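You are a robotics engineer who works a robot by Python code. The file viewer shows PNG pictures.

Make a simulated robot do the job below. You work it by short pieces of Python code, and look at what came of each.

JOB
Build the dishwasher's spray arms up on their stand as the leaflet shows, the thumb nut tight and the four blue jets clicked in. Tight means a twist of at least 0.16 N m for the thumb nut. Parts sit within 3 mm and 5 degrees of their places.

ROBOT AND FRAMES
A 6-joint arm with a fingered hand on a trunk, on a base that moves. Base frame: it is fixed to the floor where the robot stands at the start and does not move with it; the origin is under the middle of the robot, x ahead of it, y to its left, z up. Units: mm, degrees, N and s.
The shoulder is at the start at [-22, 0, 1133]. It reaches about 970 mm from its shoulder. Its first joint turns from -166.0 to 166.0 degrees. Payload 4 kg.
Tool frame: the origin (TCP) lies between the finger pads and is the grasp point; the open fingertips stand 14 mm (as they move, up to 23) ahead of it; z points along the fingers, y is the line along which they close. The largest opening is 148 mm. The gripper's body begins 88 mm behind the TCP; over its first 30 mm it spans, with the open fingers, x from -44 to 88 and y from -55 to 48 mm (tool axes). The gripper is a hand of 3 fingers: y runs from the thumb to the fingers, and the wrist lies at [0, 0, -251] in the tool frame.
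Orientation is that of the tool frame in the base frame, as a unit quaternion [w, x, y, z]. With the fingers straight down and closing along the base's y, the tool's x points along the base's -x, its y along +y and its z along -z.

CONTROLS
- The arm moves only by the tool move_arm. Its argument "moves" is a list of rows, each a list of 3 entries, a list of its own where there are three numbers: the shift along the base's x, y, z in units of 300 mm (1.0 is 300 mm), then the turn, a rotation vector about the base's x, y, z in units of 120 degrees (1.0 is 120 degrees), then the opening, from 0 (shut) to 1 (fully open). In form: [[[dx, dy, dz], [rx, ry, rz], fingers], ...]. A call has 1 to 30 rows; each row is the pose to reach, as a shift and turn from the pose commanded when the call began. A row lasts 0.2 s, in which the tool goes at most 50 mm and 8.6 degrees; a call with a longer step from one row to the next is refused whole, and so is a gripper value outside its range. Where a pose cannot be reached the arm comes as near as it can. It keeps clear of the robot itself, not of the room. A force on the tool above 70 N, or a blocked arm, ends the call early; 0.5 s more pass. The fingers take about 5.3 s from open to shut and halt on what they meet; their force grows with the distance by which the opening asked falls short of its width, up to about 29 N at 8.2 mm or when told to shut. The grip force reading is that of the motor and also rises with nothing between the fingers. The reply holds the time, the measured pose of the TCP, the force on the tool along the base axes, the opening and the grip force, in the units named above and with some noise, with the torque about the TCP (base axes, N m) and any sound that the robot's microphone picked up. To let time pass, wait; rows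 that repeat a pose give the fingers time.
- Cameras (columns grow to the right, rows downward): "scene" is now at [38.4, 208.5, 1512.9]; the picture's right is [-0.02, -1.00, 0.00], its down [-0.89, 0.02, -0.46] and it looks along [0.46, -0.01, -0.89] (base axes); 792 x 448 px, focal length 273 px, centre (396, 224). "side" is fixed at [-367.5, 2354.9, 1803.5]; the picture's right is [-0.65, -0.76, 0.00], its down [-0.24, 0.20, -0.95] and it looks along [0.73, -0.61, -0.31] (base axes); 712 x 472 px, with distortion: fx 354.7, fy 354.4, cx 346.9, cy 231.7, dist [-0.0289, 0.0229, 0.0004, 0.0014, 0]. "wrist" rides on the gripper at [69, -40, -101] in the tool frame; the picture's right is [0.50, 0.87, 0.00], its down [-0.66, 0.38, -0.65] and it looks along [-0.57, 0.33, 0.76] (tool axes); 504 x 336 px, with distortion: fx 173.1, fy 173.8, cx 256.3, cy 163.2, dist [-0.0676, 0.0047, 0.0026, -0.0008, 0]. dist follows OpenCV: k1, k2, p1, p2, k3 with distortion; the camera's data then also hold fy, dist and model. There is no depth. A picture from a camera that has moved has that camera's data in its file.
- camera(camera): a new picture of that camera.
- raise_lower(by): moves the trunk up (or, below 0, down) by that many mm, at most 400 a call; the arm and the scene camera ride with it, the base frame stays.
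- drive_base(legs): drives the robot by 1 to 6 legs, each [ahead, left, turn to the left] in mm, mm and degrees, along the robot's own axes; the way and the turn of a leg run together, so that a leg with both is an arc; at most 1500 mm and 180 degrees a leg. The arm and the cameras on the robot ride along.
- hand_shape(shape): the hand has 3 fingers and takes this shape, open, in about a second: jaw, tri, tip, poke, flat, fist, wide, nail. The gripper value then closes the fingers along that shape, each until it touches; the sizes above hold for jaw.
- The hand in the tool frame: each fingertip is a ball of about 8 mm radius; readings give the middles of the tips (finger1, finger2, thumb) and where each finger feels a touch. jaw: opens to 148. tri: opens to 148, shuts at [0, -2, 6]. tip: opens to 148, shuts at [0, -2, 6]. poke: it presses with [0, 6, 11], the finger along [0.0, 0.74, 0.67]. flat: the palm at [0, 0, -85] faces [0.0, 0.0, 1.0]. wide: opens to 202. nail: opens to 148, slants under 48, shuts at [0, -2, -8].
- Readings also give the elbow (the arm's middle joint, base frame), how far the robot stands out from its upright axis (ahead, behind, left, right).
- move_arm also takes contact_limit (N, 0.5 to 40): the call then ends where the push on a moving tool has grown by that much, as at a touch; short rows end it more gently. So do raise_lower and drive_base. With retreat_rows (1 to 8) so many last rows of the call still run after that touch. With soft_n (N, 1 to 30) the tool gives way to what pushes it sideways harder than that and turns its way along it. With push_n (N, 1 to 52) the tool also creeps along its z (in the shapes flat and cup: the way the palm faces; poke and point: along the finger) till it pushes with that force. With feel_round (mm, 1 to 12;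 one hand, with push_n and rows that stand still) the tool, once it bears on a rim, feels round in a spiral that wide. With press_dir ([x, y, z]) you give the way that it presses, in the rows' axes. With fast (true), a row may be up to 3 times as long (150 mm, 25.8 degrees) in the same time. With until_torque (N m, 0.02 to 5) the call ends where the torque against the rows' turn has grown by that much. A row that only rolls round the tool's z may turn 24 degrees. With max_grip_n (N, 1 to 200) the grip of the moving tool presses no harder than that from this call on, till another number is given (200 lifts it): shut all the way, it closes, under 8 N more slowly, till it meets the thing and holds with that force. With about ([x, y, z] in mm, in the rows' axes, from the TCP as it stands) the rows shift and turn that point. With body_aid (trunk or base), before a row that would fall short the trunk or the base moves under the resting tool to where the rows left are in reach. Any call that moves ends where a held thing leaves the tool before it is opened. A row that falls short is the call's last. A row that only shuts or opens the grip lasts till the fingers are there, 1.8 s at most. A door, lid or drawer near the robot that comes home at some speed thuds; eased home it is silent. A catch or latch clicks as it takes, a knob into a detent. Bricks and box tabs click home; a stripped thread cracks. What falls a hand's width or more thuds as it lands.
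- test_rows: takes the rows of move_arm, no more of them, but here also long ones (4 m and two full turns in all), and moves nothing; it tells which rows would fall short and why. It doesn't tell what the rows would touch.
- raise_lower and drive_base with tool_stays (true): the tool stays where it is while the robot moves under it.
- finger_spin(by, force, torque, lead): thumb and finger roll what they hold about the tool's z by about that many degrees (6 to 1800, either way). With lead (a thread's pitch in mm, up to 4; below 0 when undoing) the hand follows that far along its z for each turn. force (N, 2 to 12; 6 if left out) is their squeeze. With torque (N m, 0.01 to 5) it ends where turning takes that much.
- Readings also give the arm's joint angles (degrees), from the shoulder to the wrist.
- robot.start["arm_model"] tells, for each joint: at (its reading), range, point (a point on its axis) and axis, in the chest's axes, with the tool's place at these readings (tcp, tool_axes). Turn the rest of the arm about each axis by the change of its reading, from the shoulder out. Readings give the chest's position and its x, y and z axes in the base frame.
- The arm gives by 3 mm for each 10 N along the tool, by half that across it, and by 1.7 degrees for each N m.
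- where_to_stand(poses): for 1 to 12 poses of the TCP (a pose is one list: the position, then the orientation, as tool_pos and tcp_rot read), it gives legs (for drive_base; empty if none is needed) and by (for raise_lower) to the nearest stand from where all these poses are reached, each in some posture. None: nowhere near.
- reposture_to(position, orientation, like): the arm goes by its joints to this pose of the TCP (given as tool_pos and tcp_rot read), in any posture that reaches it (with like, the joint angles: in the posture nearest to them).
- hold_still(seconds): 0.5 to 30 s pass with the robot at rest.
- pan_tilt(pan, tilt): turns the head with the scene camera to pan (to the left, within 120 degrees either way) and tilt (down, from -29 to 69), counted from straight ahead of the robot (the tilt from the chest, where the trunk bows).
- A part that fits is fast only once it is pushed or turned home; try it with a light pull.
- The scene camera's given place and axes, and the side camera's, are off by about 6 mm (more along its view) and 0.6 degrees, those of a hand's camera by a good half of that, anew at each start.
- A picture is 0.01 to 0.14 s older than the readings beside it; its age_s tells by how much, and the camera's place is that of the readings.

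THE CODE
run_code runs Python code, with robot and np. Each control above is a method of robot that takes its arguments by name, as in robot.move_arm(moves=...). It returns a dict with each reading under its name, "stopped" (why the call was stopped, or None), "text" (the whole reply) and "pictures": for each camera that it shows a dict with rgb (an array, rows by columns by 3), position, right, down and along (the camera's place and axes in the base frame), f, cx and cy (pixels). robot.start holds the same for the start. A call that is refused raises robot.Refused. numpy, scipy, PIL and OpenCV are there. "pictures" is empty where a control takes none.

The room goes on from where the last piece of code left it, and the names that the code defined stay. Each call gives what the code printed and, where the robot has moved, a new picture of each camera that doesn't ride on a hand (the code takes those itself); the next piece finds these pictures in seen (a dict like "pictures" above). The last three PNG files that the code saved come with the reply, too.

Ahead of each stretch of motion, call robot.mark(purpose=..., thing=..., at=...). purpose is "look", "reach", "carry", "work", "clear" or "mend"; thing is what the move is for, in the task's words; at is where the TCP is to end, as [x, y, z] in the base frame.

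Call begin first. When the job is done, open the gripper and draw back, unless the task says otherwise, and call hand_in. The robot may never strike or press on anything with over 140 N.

Request:
begin()

```text
The code runs in /workdir/runs/start0.
time: 0.0
tool_pos: [335.5, -80.9, 1203.7]
tcp_rot: [0.0, 0.0, 1.0, 0.0]
ft_force: [0.0, -0.6, -0.3]
torque: [-0.03, -0.01, 0.0]
finger_gap: 148.0
finger_force: 0.1
shape: jaw
fingertips: [[70.5, 40.2, 6.0], [-71.4, 41.3, 6.6], [-0.1, -82.1, 6.2]]
joint angles: [14.4, -9.1, 0.0, 107.4, 1.8, 74.8, -104.8]
elbow: [1.3, 6.0, 1509.1]
trunk travel left (down, up): [-282.0, 35.0]
robot x, y, heading: [-1.2, 3.2, 0.0]
stands out: [419.0, 273.0, 336.0, 260.0]
chest position: [-50.9, -2.1, 1137.0]
chest axes: [[0.9922, 0.0, -0.1248], [0.0, 1.0, 0.0], [0.1248, 0.0, 0.9922]]
head pan, tilt: [-1.3, 62.3]
at 0 s; pictures: scene, side
```

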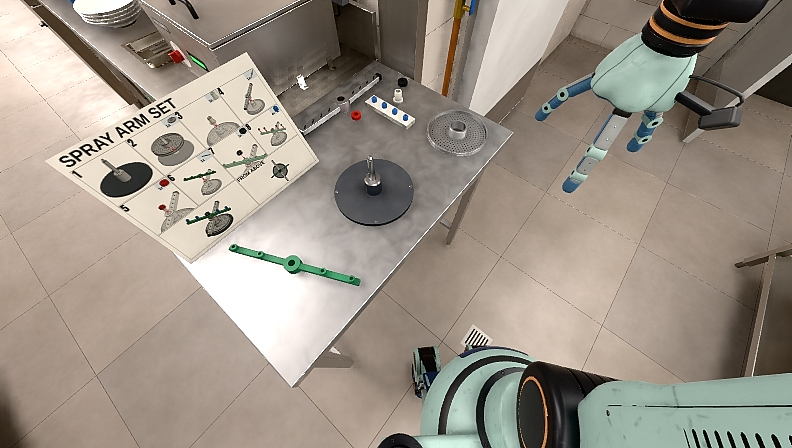

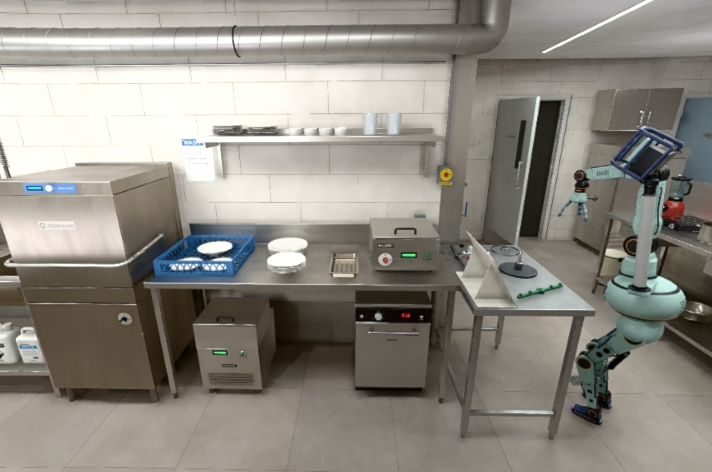

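```python
from PIL import Image
import cv2
s=robot.start
print(s.keys())
print(s['arm_model'])
for k,p in s['pictures'].items():
    print(k,{a:b for a,b in p.items() if a!='rgb'})
def crop(p,box,sc,name):
    im=Image.fromarray(np.asarray(p['rgb']).astype(np.uint8)).crop(box)
    im=im.resize((int(im.width*sc),int(im.height*sc)),Image.BICUBIC); im.save(name)
p=s['pictures']['scene']
crop(p,(40,45,330,270),5,'a.png')
crop(p,(280,55,520,240),6,'b.png')
```

```text
dict_keys(['stopped', 'text', 'time', 'tool_pos', 'tcp_rot', 'ft_force', 'torque', 'finger_gap', 'finger_force', 'shape', 'fingertips', 'joint angles', 'elbow', 'trunk travel left (down, up)', 'robot x, y, heading', 'stands out', 'chest position', 'chest axes', 'head pan, tilt', 'pictures', 'arm_model'])
{'at': [14.41, -9.15, 0.0, 107.43, 1.85, 74.76, -104.79], 'range': [[-164.0, 164.0], [-84.0, 118.0], [0.0, 0.0], [2.0, 147.0], [-164.0, 164.0], [-115.0, 115.0], [-172.0, 172.0]], 'point': [[30.0, 0.0, -167.5], [30.0, 0.0, 0.0], [12.7, 4.4, 110.9], [8.7, 5.5, 375.7], [120.0, -23.1, 397.4], [345.3, -81.0, 363.5], [354.0, -81.0, 294.0]], 'axis': [[0.0, 0.0, -1.0], [0.2488, 0.9685, 0.0], [0.0, 0.0, 0.0], [0.2488, 0.9685, 0.0], [0.9584, -0.2462, -0.1441], [0.2532, 0.9669, 0.0319], [0.125, 0.0, -0.9922]], 'slides': [False, False, False, False, False, False, False], 'tcp': [376.6, -81.0, 114.8], 'tool_axes': [[-0.9922, -0.0001, -0.125], [-0.0001, 1.0, -0.0001], [0.125, 0.0, -0.9922]]}
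scene {'position': array([  38.4,  208.5, 1512.9]), 'right': array([-0.023 , -0.9997,  0.    ]), 'down': array([-0.8855,  0.0203, -0.4642]), 'along': array([ 0.464 , -0.0107, -0.8857]), 'f': 272.7, 'cx': 396.0, 'cy': 224.0, 'age_s': 0.018}
wrist {'position': array([ 267.2, -120.8, 1304.3]), 'right': array([-0.4993,  0.8664, -0.0011]), 'down': array([0.6547, 0.3781, 0.6546]), 'along': array([ 0.5676,  0.3262, -0.7559]), 'f': 173.1, 'cx': 256.3, 'cy': 163.2, 'fy': 173.8, 'dist': array([-0.0676,  0.0047,  0.0026, -0.0008,  0.    ]), 'model': 'radial', 'age_s': 0.024}
side {'position': array([-367.5, 2354.9, 1803.5]), 'right': array([-0.6452, -0.764 ,  0.    ]), 'down': array([-0.2392,  0.202 , -0.9497]), 'along': array([ 0.7256, -0.6128, -0.313 ]), 'f': 354.7, 'cx': 346.9, 'cy': 231.7, 'fy': 354.4, 'dist': array([-0.0289,  0.0229,  0.0004,  0.0014,  0.    ]), 'model': 'radial', 'age_s': 0.092}
at 0 s; pictures: a.png, b.png
```

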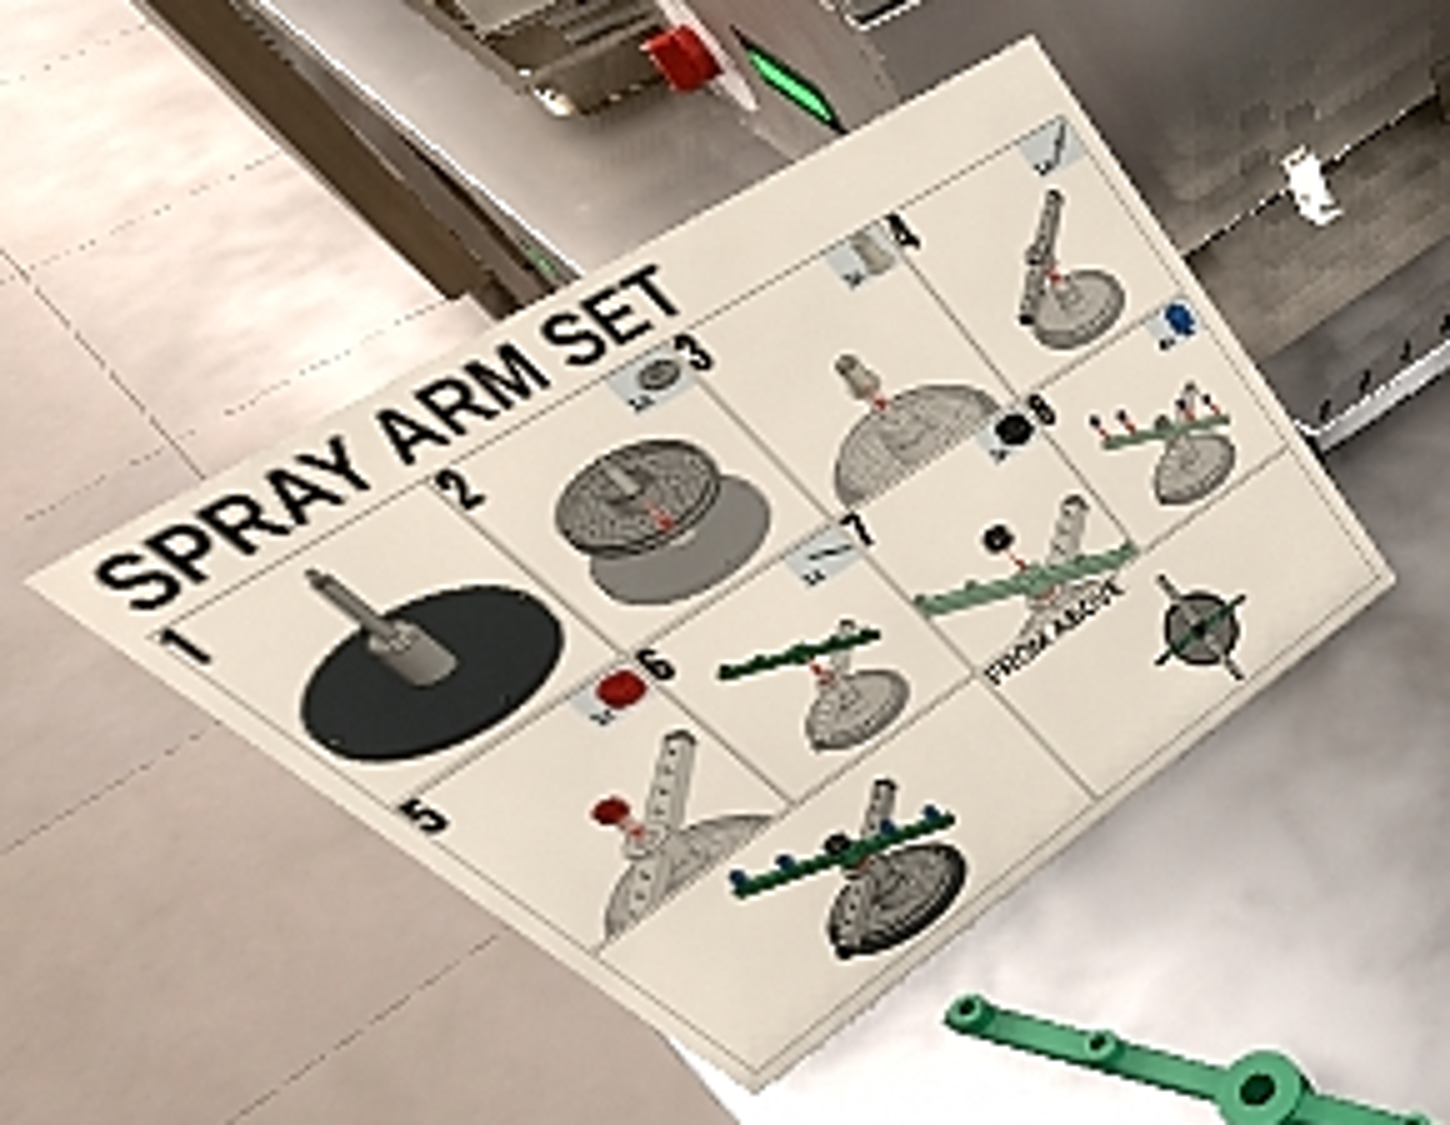

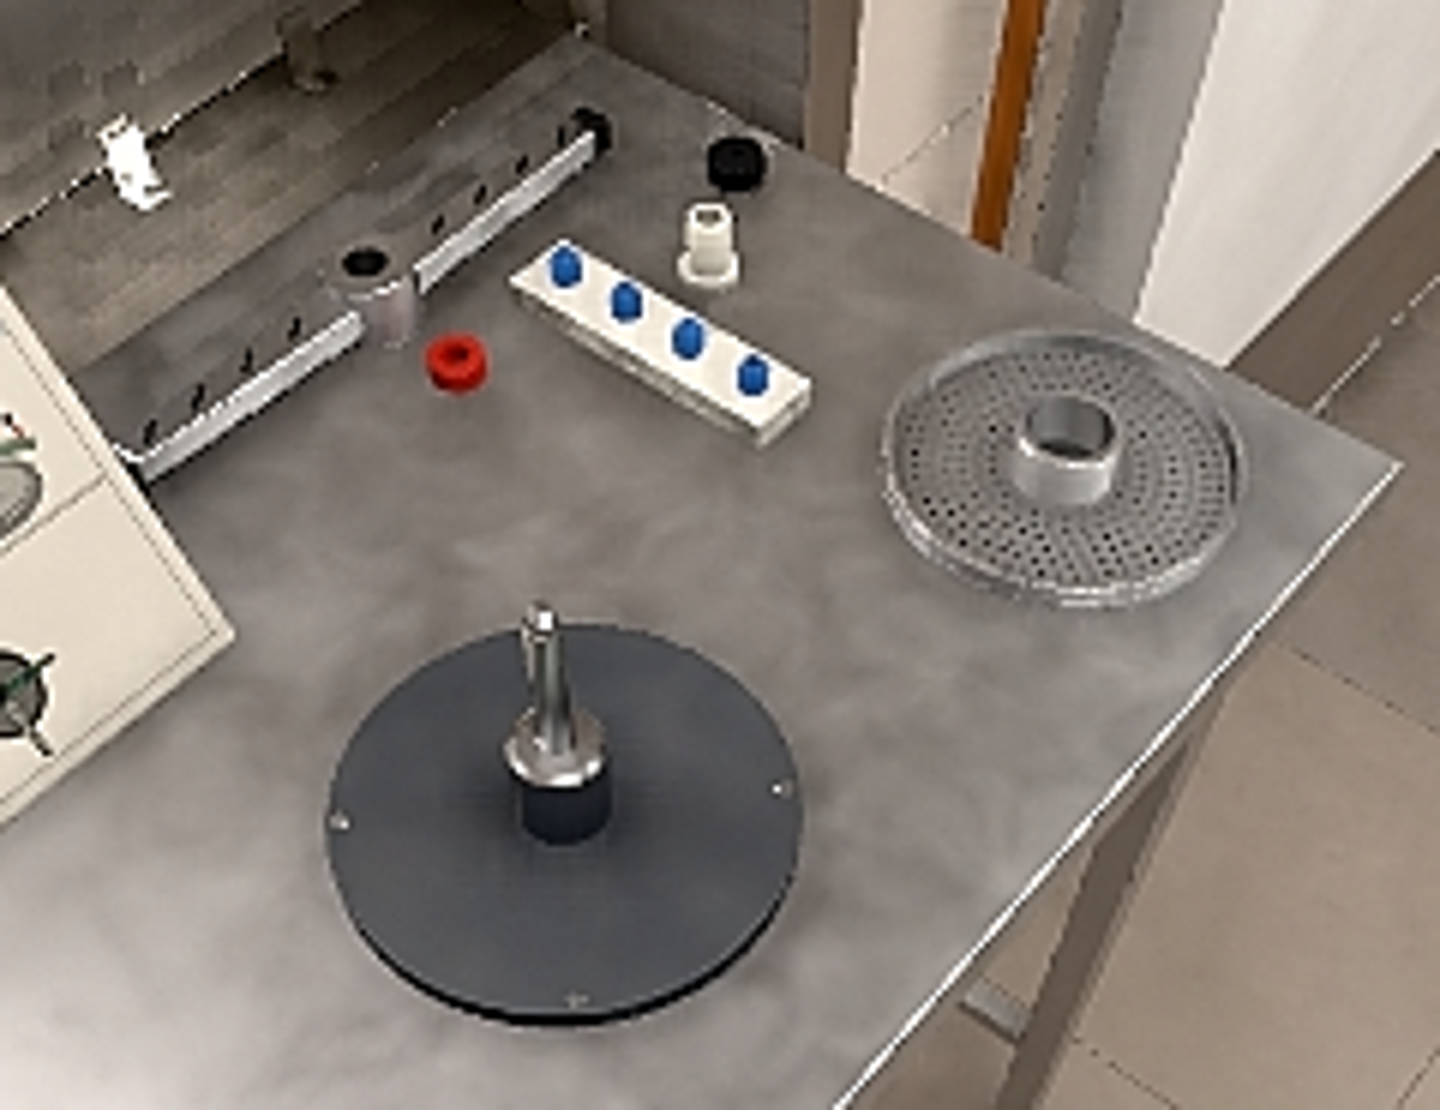

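```python
def shot(cam,n=1):
    acc=None
    for i in range(n):
        r=robot.camera(camera=cam); p=r['pictures'][cam]
        a=np.asarray(p['rgb']).astype(float)
        acc=a if acc is None else acc+a
    p=dict(p); p['rgb']=np.clip(acc/n+0.5,0,255).astype(np.uint8); p['rgbf']=acc/n
    p['r']={k:v for k,v in r.items() if k!='pictures'}
    return p
sc0=shot('scene',4); sd0=shot('side',4); w0=shot('wrist',4)
print(sc0['r'])
crop(sc0,(40,45,330,270),5,'a.png')
crop(sd0,(440,110,712,450),4,'b.png')
crop(w0,(0,0,504,336),3,'c.png')
```

```text
{'stopped': None, 'text': 'taken', 'taken': ''}
at 0 s; pictures: a.png, b.png, c.png
```

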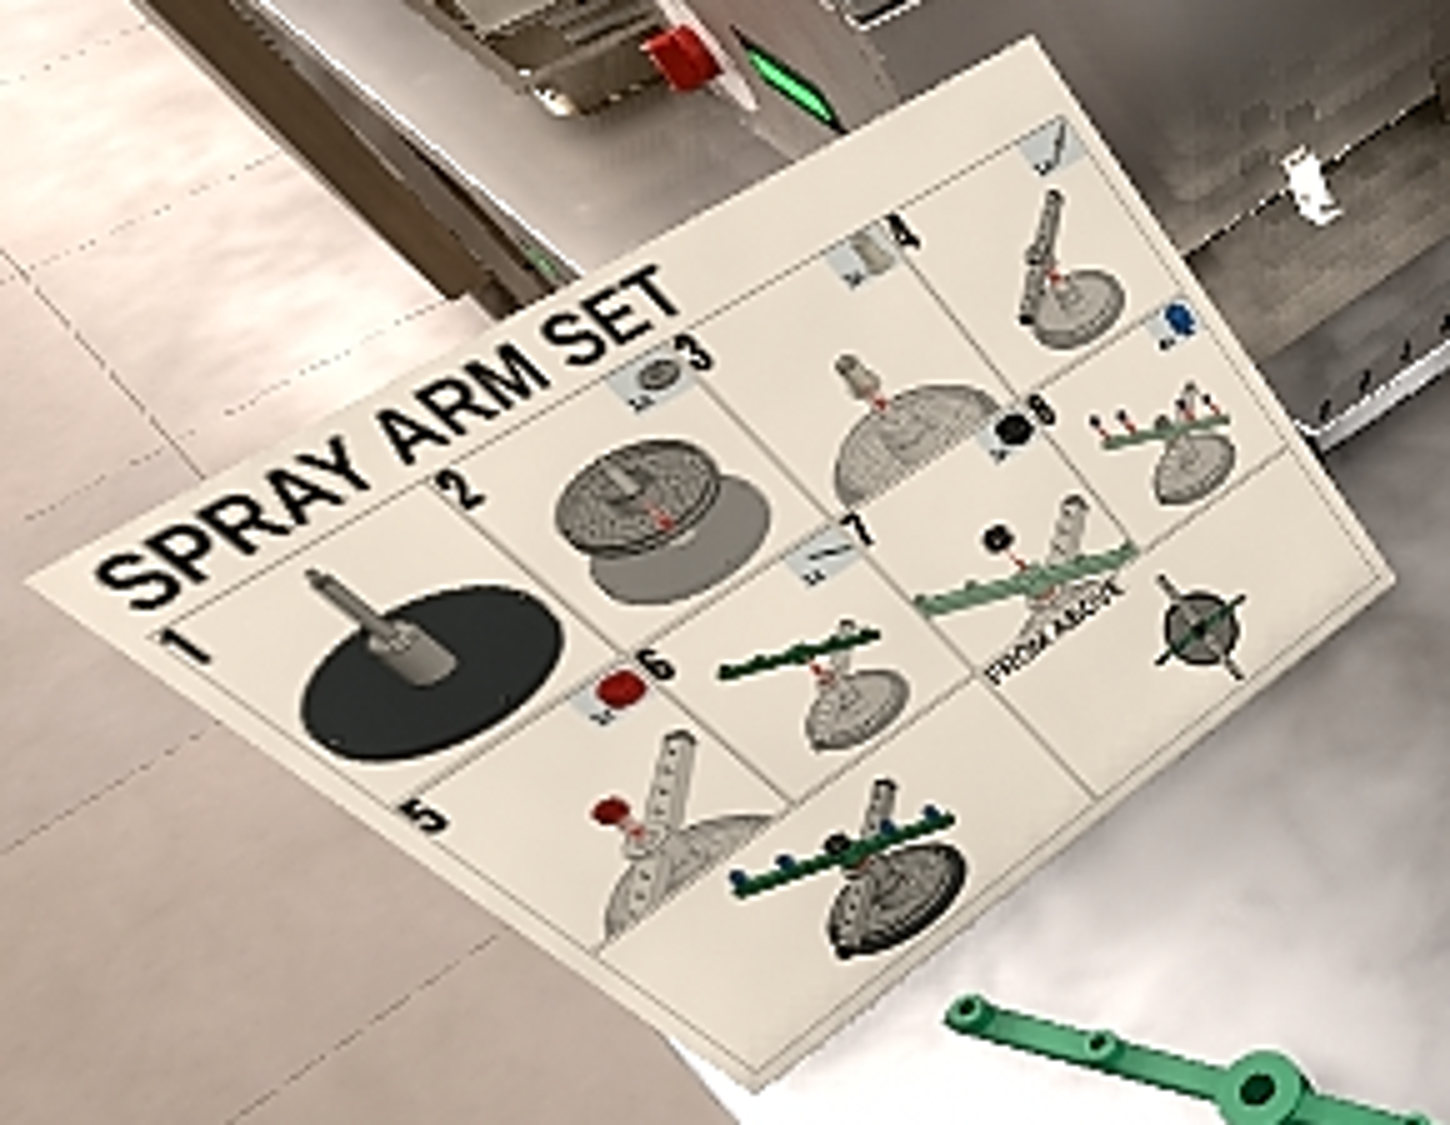

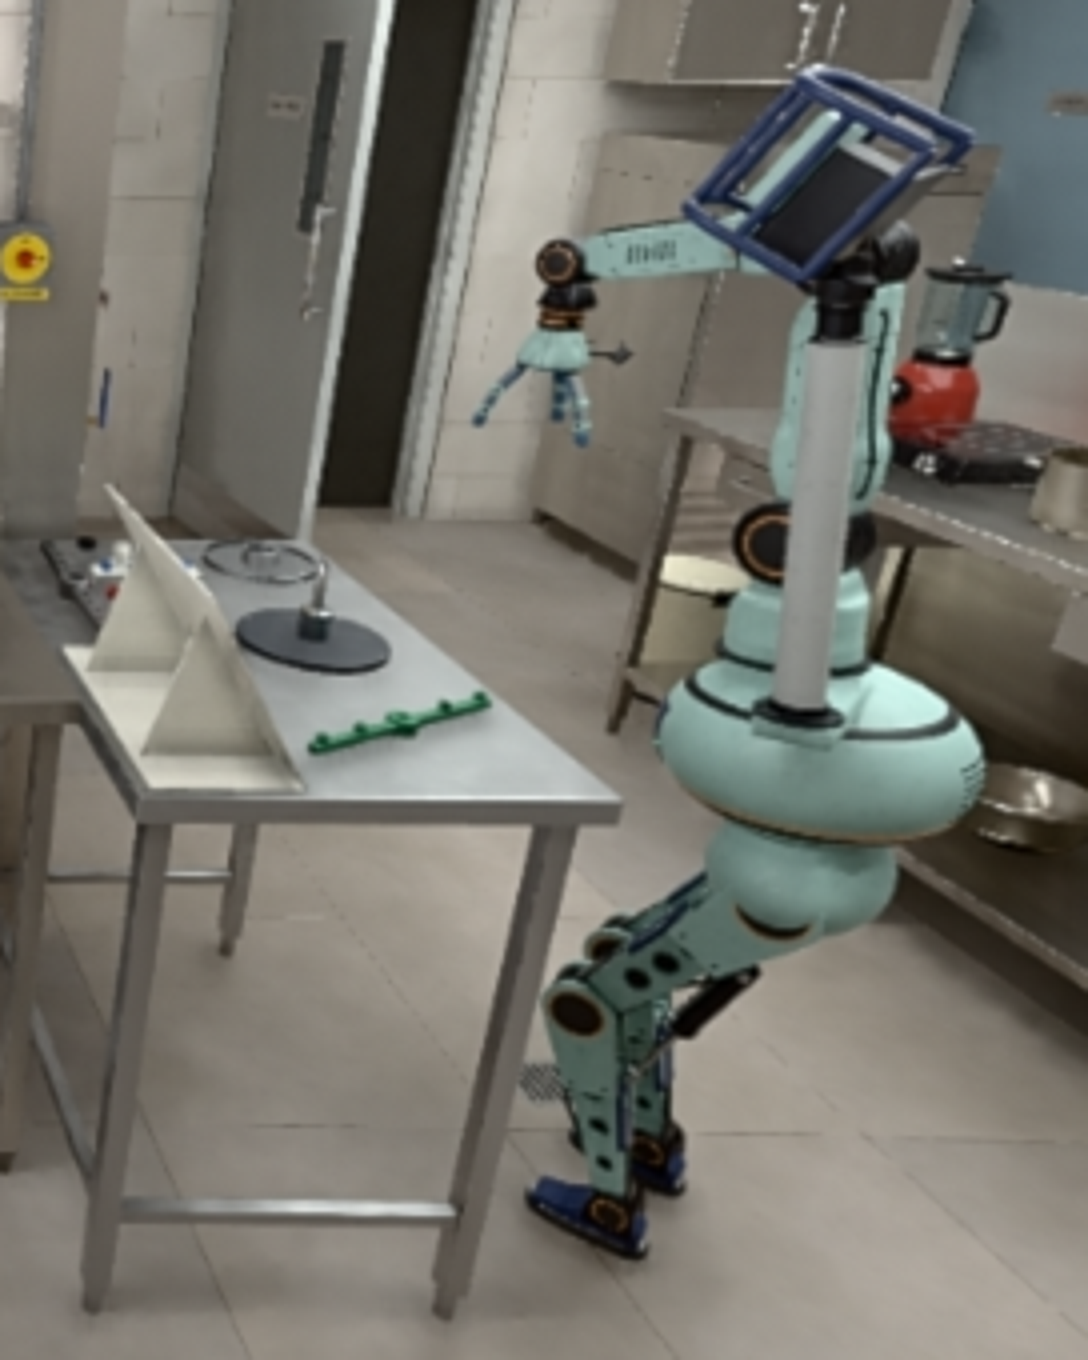

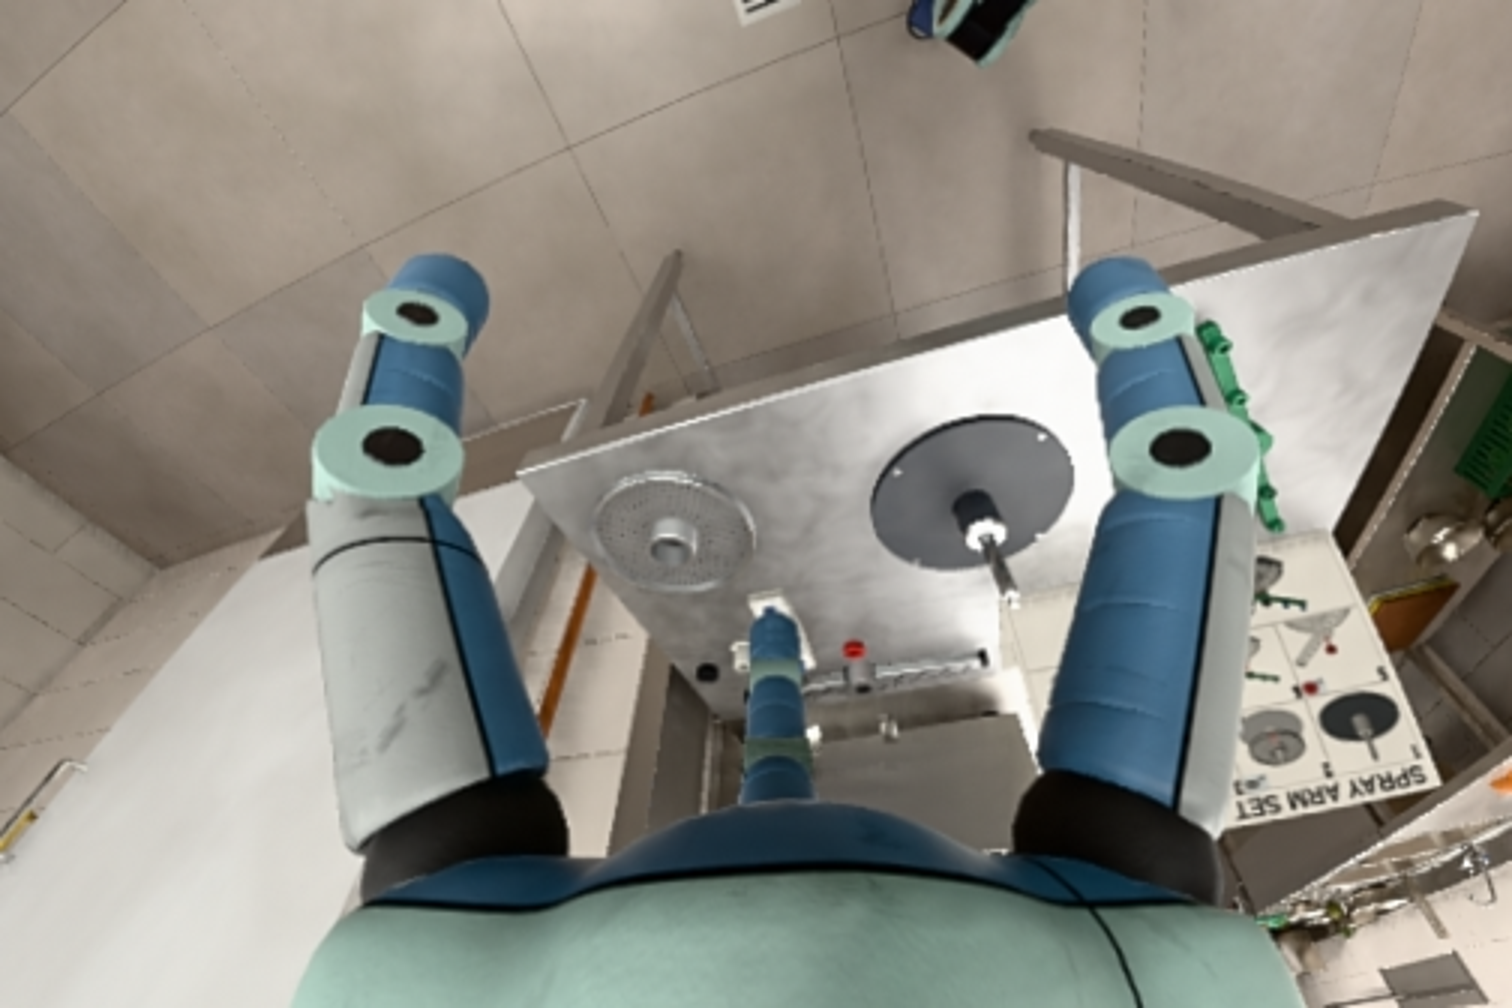

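```python
from scipy.spatial.transform import Rotation as Rot
from scipy.optimize import least_squares
np.set_printoptions(precision=2,suppress=True,linewidth=160)
def Kd(p):
    K=np.array([[p['f'],0,p['cx']],[0,p.get('fy',p['f']),p['cy']],[0,0,1.]])
    return K,np.array(p.get('dist',np.zeros(5)),float)
def Rc(p):
    M=np.array([p['right'],p['down'],p['along']],float).T
    u,_,vt=np.linalg.svd(M); return u@vt
def ray(p,uv):
    K,d=Kd(p)
    n=cv2.undistortPointsIter(np.array(uv,float).reshape(-1,1,2),K,d,None,None,(cv2.TERM_CRITERIA_COUNT|cv2.TERM_CRITERIA_EPS,100,1e-9)).reshape(-1,2)
    v=np.c_[n,np.ones(len(n))]@Rc(p).T
    v/=np.linalg.norm(v,axis=1)[:,None]
    return v[0] if np.ndim(uv)==1 else v
def proj(p,X):
    K,d=Kd(p); X=np.array(X,float)
    c=(X.reshape(-1,3)-p['position'])@Rc(p)
    x=c[:,0]/c[:,2]; y=c[:,1]/c[:,2]; r2=x*x+y*y
    k=1+d[0]*r2+d[1]*r2**2+d[4]*r2**3
    xd=x*k+2*d[2]*x*y+d[3]*(r2+2*x*x); yd=y*k+d[2]*(r2+2*y*y)+2*d[3]*x*y
    o=np.c_[K[0,0]*xd+K[0,2],K[1,1]*yd+K[1,2]]
    return o[0] if X.ndim==1 else o
def onz(p,uv,z):
    v=ray(p,uv); o=np.array(p['position'])
    if v.ndim==1: return o+v*(z-o[2])/v[2]
    return o+v*((z-o[2])/v[:,2])[:,None]
def tri(obs):
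    A=np.zeros((3,3)); b=np.zeros(3)
    for p,uv in obs:
        v=ray(p,uv); M=np.eye(3)-np.outer(v,v); A+=M; b+=M@p['position']
    X=np.linalg.solve(A,b)
    return X,[np.round(proj(p,X)-uv,1) for p,uv in obs]
print('corner R',tri([(sc0,(280+1402/6,55+466/6)),(w0,(518/3,473/3))]))
print('corner near',tri([(sc0,(292,387)),(w0,(1478/3,212/3))]), tri([(sc0,(292,387)),(w0,(1478/3,212/3)),(sd0,(440+622/4,110+801/4))]))
print('post top',tri([(sc0,(280+541/6,55+610/6)),(w0,(1014/3,604/3))]))
print('red',tri([(sc0,(280+456/6,55+355/6)),(w0,(853/3,651/3))]))
print('nut',tri([(sc0,(280+736/6,55+160/6)),(w0,(707/3,673/3))]))
print('sieve hub',tri([(sc0,(280+1070/6,55+427/6)),(w0,(670/3,548/3))]))
print('screw R',tri([(sc0,(280+781/6,55+789/6)),(w0,(897/3,472/3))]))
print('screw N',tri([(sc0,(280+577/6,55+999/6)),(w0,(1042/3,437/3))]))
print('screw L',tri([(sc0,(280+340/6,55+821/6)),(w0,(1040/3,537/3))]))
# leaflet
src=np.float32([[40+25/5,45+578/5],[40+1033/5,45+35/5],[40+1397/5,45+580/5],[40+755/5,45+1095/5]])-0.5
H=cv2.getPerspectiveTransform(src,np.float32([[0,0],[1400,0],[1400,1000],[0,1000]]))
Image.fromarray(cv2.warpPerspective(sc0['rgb'],H,(1400,1000),flags=cv2.INTER_CUBIC)).save('a.png')
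```

```text
corner R (array([ 692.47, -181.06,  881.56]), [array([ 0.1, -1.2]), array([ 0.4, -1. ])])
corner near (array([ 13.4 , 421.93, 875.27]), [array([-1.3, -3.4]), array([ 1.6, -2.9])]) (array([ 14.47, 417.26, 882.25]), [array([-0.1, -3.9]), array([ 3.3, -2.9]), array([-0.3,  0.3])])
post top (array([ 481.73,  259.55, 1020.33]), [array([-0.2, -1.9]), array([ 0.5, -1.6])])
red (array([789.08, 324.28, 881.5 ]), [array([-0. , -1.3]), array([ 0.3, -0.9])])
nut (array([948.91, 163.07, 884.3 ]), [array([ 0.1, -1.1]), array([ 0.3, -0.7])])
sieve hub (array([699.78,  -1.21, 901.87]), [array([ 0. , -0.4]), array([ 0.1, -0.3])])
screw R (array([488.01, 159.32, 887.87]), [array([-0.3, -1.5]), array([ 0.4, -1.3])])
screw N (array([378.42, 253.6 , 890.42]), [array([-0.5, -1.8]), array([ 0.5, -1.6])])
screw L (array([475.7 , 363.53, 889.94]), [array([-0.4, -2.2]), array([ 0.5, -1.7])])
at 0 s; pictures: a.png
```

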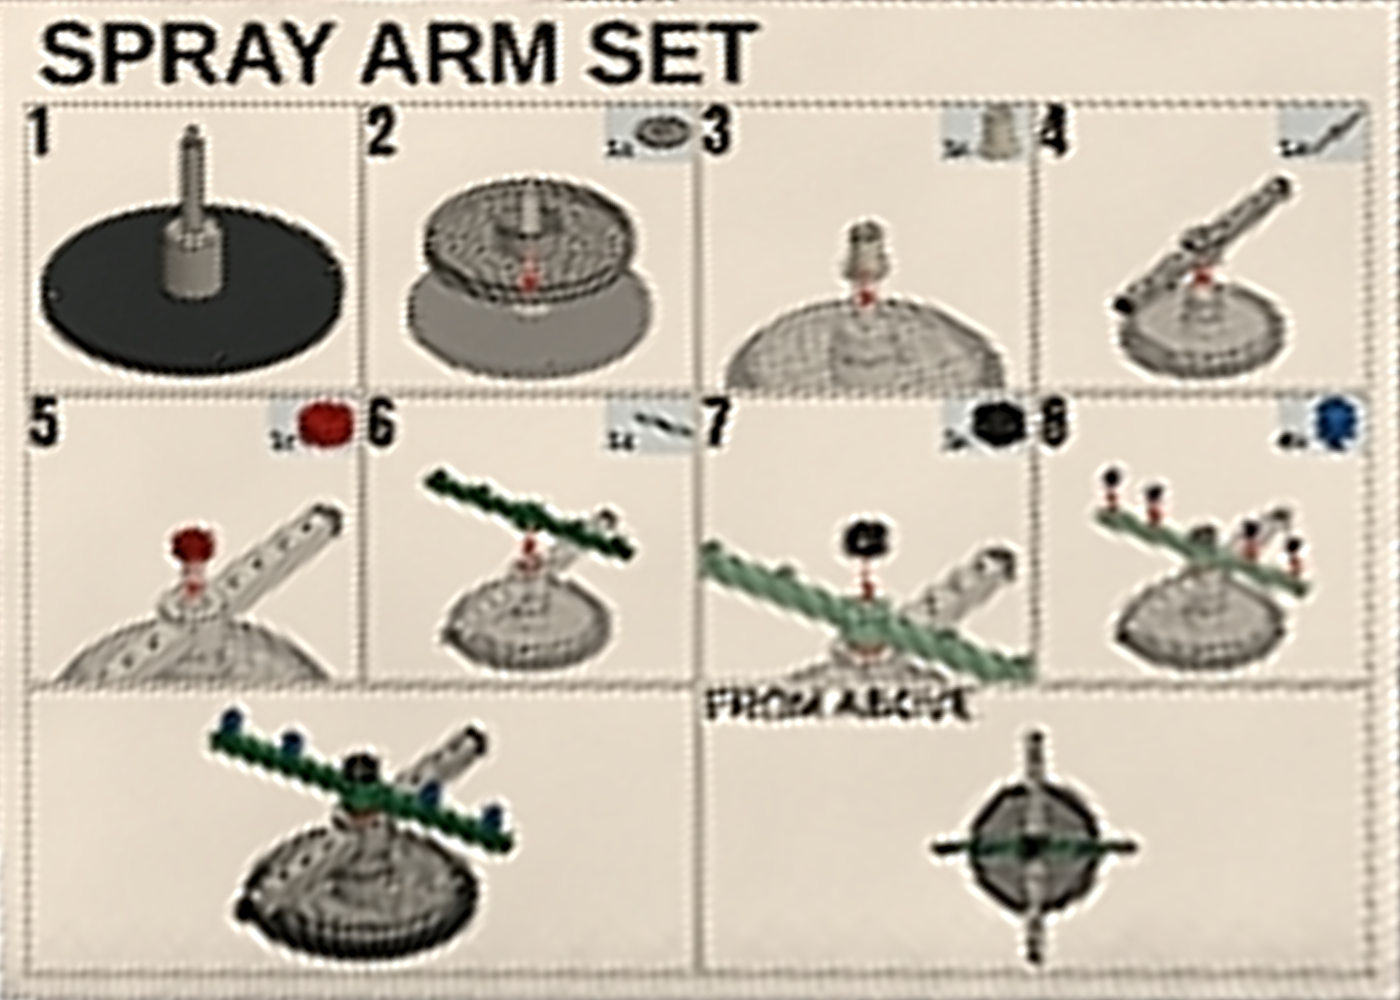

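```python
ZT=877
th=np.radians(48.5); U=np.array([np.sin(th),-np.cos(th),0]); V=np.array([np.cos(th),np.sin(th),0])
def uv(X): return np.array([X@U,X@V,X[2]])
b=lambda x,y:(280+x/6-.5,55+y/6-.5)
a=lambda x,y:(40+x/5-.5,45+y/5-.5)
P={}
for n,px,z in [('cR',b(1402,466),ZT),('cN',(292,387),ZT),('cFar',b(575,35),ZT),('leafR',a(1397,580),ZT),('leafL',a(755,1095),ZT),('stand',b(563,805),ZT+8),('sieve',b(1070,427),ZT+28),('bush',b(708,215),ZT+35),('nut',b(736,158),ZT+14),('red',b(456,353),ZT+12),('hub',b(365,262),ZT+32),('armR',b(592,125),ZT+20),('armL',b(125,475),ZT+20),('j1',b(565,262),ZT+25),('j4',b(753,372),ZT+25),('ghub',(292,262.5),ZT+15),('gL',(233,246.5),ZT+15),('gR',(353,279),ZT+15)]:
    P[n]=onz(sc0,px,z); print(n,P[n],uv(P[n]))
print(tri([(sc0,a(25,578)),(w0,(1438/3,786/3))]))
def quat(yaw):
    # yaw: heading of tool y minus 90 deg (0 = start orientation)
    q=(Rot.from_euler('z',yaw,degrees=True)*Rot.from_quat([0,1,0,0])).as_quat(); return [q[3],q[0],q[1],q[2]]
poses=[list(P[n][:2])+[z]+quat(48.5) for n,z in [('stand',1080),('stand',900),('sieve',900),('bush',900),('nut',890),('red',890),('hub',900),('hub',1000),('ghub',890)]]
print(robot.where_to_stand(poses=poses))
print(robot.where_to_stand(poses=poses[:-1]))
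```

```text
cR [ 694.32 -181.26  877.  ] [640.12 324.32 877.  ]
cN [  7.52 417.73 877.  ] [-271.16  317.85  877.  ]
cFar [1082.86  263.87  877.  ] [636.16 915.15 877.  ]
leafR [591.78 427.01 877.  ] [160.27 711.94 877.  ]
leafL [274.01 706.03 877.  ] [-262.61  710.35  877.  ]
stand [480.04 261.57 885.  ] [186.21 513.99 885.  ]
sieve [696.9    1.42 905.  ] [521.   462.84 905.  ]
bush [858.17 184.62 912.  ] [520.39 706.91 912.  ]
nut [937.68 165.91 891.  ] [592.35 745.58 891.  ]
red [778.11 324.39 889.  ] [367.82 758.54 889.  ]
hub [827.35 373.97 909.  ] [371.85 828.3  909.  ]
armR [961.54 250.95 897.  ] [553.87 825.08 897.  ]
armL [682.44 488.94 897.  ] [187.14 818.39 897.  ]
j1 [833.95 264.72 902.  ] [449.18 750.85 902.  ]
j4 [744.58 163.56 902.  ] [449.28 615.87 902.  ]
ghub [265.41 452.25 892.  ] [-100.89  514.58  892.  ]
gL [310.34 603.97 892.  ] [-167.77  657.99  892.  ]
gR [221.67 304.27 892.  ] [-35.59 374.77 892.  ]
(array([ 385.58,  832.07, 1136.14]), [array([-1.2, -3.1]), array([ 0.3, -1.5])])
{'stopped': None, 'text': 'legs: [[375.0, 75.0, 0.0], [0.0, 0.0, 60.0]]\nby: -100.0', 'legs': [[375.0, 75.0, 0.0], [0.0, 0.0, 60.0]], 'by': -100.0, 'pictures': {}}
{'stopped': None, 'text': 'legs: [[375.0, -75.0, 0.0]]\nby: 0.0', 'legs': [[375.0, -75.0, 0.0]], 'by': 0.0, 'pictures': {}}
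at 0 s; pictures: scene, side
```

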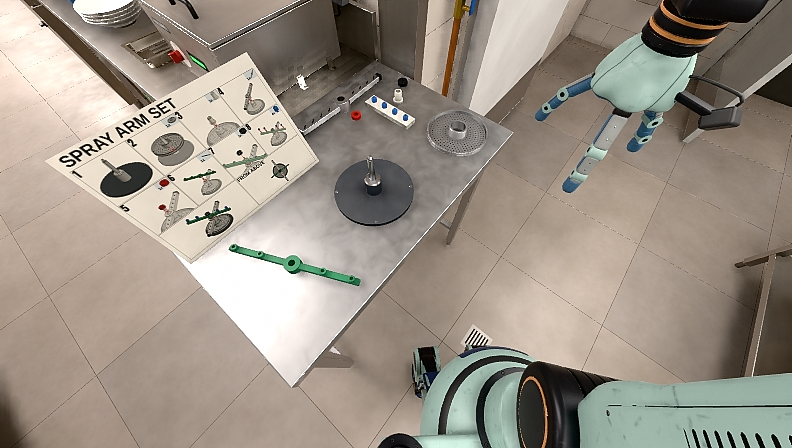

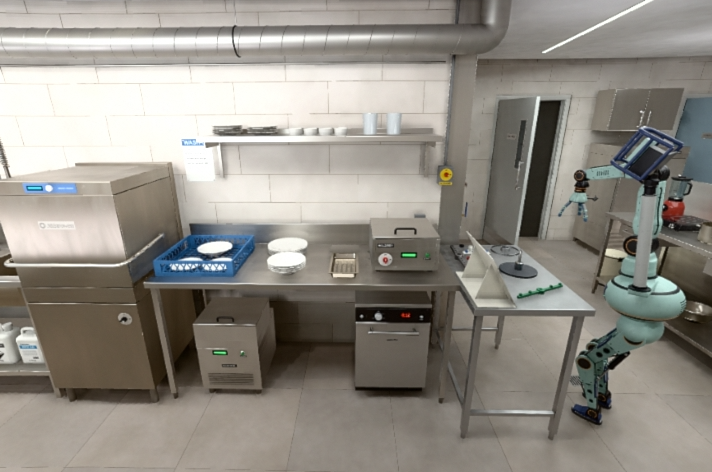

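```python
def ony(p,px,y):
    v=ray(p,px); o=p['position']; return o+v*(y-o[1])/v[1]
s4=lambda x,y:(440+x/4-.5,110+y/4-.5)
for n,px,y in [('bodyfront',s4(655,745),0),('bodyback',s4(986,765),0),('kneeL',s4(541,1010),110),('toeL',s4(527,1195),110),('cylfront',s4(724,630),0),('shoulder',s4(770,540),70),('wrist',s4(556,262),-40)]:
    print(n,ony(sd0,px,y))
for px in [(500,348),(470,352),(445,367),(430,390),(421,420)]:
    print(px,onz(sc0,px,820))
print('toe',onz(sc0,(425,347),480))
print('legs',uv(onz(sd0,s4(445,1315),0)),uv(onz(sd0,s4(93,1310),0)),uv(onz(sd0,s4(228,952),0)),uv(onz(sc0,(447,244),0)))
AM=robot.start['arm_model']
def fk(q,chest_p,chest_ax):
    R=np.eye(3); t=np.zeros(3); pts=[]
    for i in range(7):
        ax=np.array(AM['axis'][i]); pt=np.array(AM['point'][i])
        pts.append(R@pt+t)
        if np.linalg.norm(ax)<.5: continue
        Ri=Rot.from_rotvec(ax/np.linalg.norm(ax)*np.radians(q[i]-AM['at'][i])).as_matrix()
        t=t+R@(pt-Ri@pt); R=R@Ri
    C=np.array(chest_ax).T
    return C@(R@np.array(AM['tcp'])+t)+chest_p, C@R@np.array(AM['tool_axes']).T, [C@x+chest_p for x in pts]
print(fk(s['joint angles'],np.array(s['chest position']),s['chest axes']))
crop(sc0,(370,300,620,448),5,'a.png')
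```

```text
bodyfront [ 76.09   0.   792.69]
bodyback [-258.27    0.    904.45]
kneeL [111.83 110.   357.65]
toeL [ 72.15 110.    27.2 ]
cylfront [ 32.04   0.   992.79]
shoulder [  -2.47   70.   1154.64]
wrist [ 343.28  -40.   1469.67]
(500, 348) [ 71.65 -33.28 820.  ]
(470, 352) [ 64.88  37.45 820.  ]
(445, 367) [ 35.69  98.25 820.  ]
(430, 390) [ -7.77 135.58 820.  ]
(421, 420) [-60.76 158.65 820.  ]
toe [ 97.07 106.79 480.  ]
legs [-220.77  359.55    0.  ] [-224.32  874.16   -0.  ] [636.62 354.44   0.  ] [590.78 370.25   0.  ]
(array([ 337.09,  -83.26, 1203.76]), array([[-1., -0., -0.],
       [-0.,  1., -0.],
       [ 0., -0., -1.]]), [array([-42.04,  -2.1 , 967.06]), array([ -21.13,   -2.1 , 1133.26]), array([ -24.36,    2.27, 1245.45]), array([   4.94,    3.31, 1508.66]), array([ 118.08,  -25.27, 1516.26]), array([ 337.38,  -83.13, 1454.43]), array([ 337.26,  -83.16, 1384.39])])
at 0 s; pictures: a.png
```

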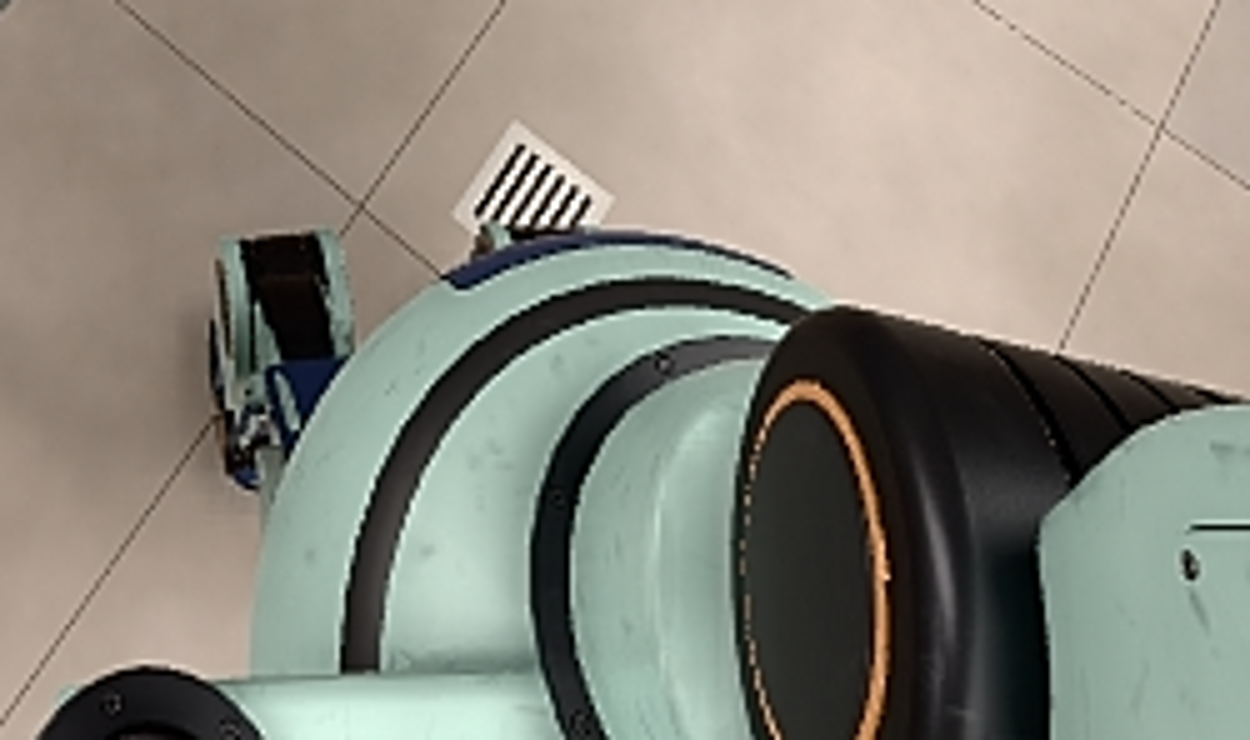

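```python
tgt=300*U+175*V
h=th/2; al=Rot.from_euler('z',-h).apply(tgt)/(np.sin(h)/h)
print(al)
end=tgt+335.5*V+81*U; end[2]=1204
robot.mark(purpose='reach',thing='strainer plate and the other parts on the table',at=[float(x) for x in end])
r=robot.drive_base(legs=[[float(al[0]),float(al[1]),48.5]])
print(r['text'])
sc1=shot('scene',2); w1=shot('wrist',2)
crop(w1,(0,0,504,336),3,'c.png')
crop(sc1,(0,0,792,448),2,'a.png')
```

```text
[ 291.4 -207.8    0. ]
time: 2.7
tool_pos: [621.6, 127.4, 1203.9]
tcp_rot: [0.0, -0.41, 0.912, 0.0]
ft_force: [-0.4, 0.0, -0.3]
torque: [0.05, 0.02, 0.0]
finger_gap: 148.0
finger_force: 0.1
shape: jaw
fingertips: [[70.5, 40.2, 6.0], [-71.4, 41.3, 6.6], [-0.1, -82.1, 6.2]]
joint angles: [14.4, -9.2, 0.0, 107.4, 1.8, 74.8, -104.8]
elbow: [337.2, -61.6, 1506.1]
trunk travel left (down, up): [-281.0, 35.0]
robot x, y, heading: [339.0, -69.1, 48.3]
stands out: [418.0, 273.0, 337.0, 260.0]
chest position: [303.9, -108.1, 1137.5]
chest axes: [[0.6587, 0.7421, -0.1242], [-0.7479, 0.6638, -0.0005], [0.0821, 0.0933, 0.9923]]
head pan, tilt: [-1.3, 62.3]
at 3 s; pictures: scene, side, c.png, a.png
```

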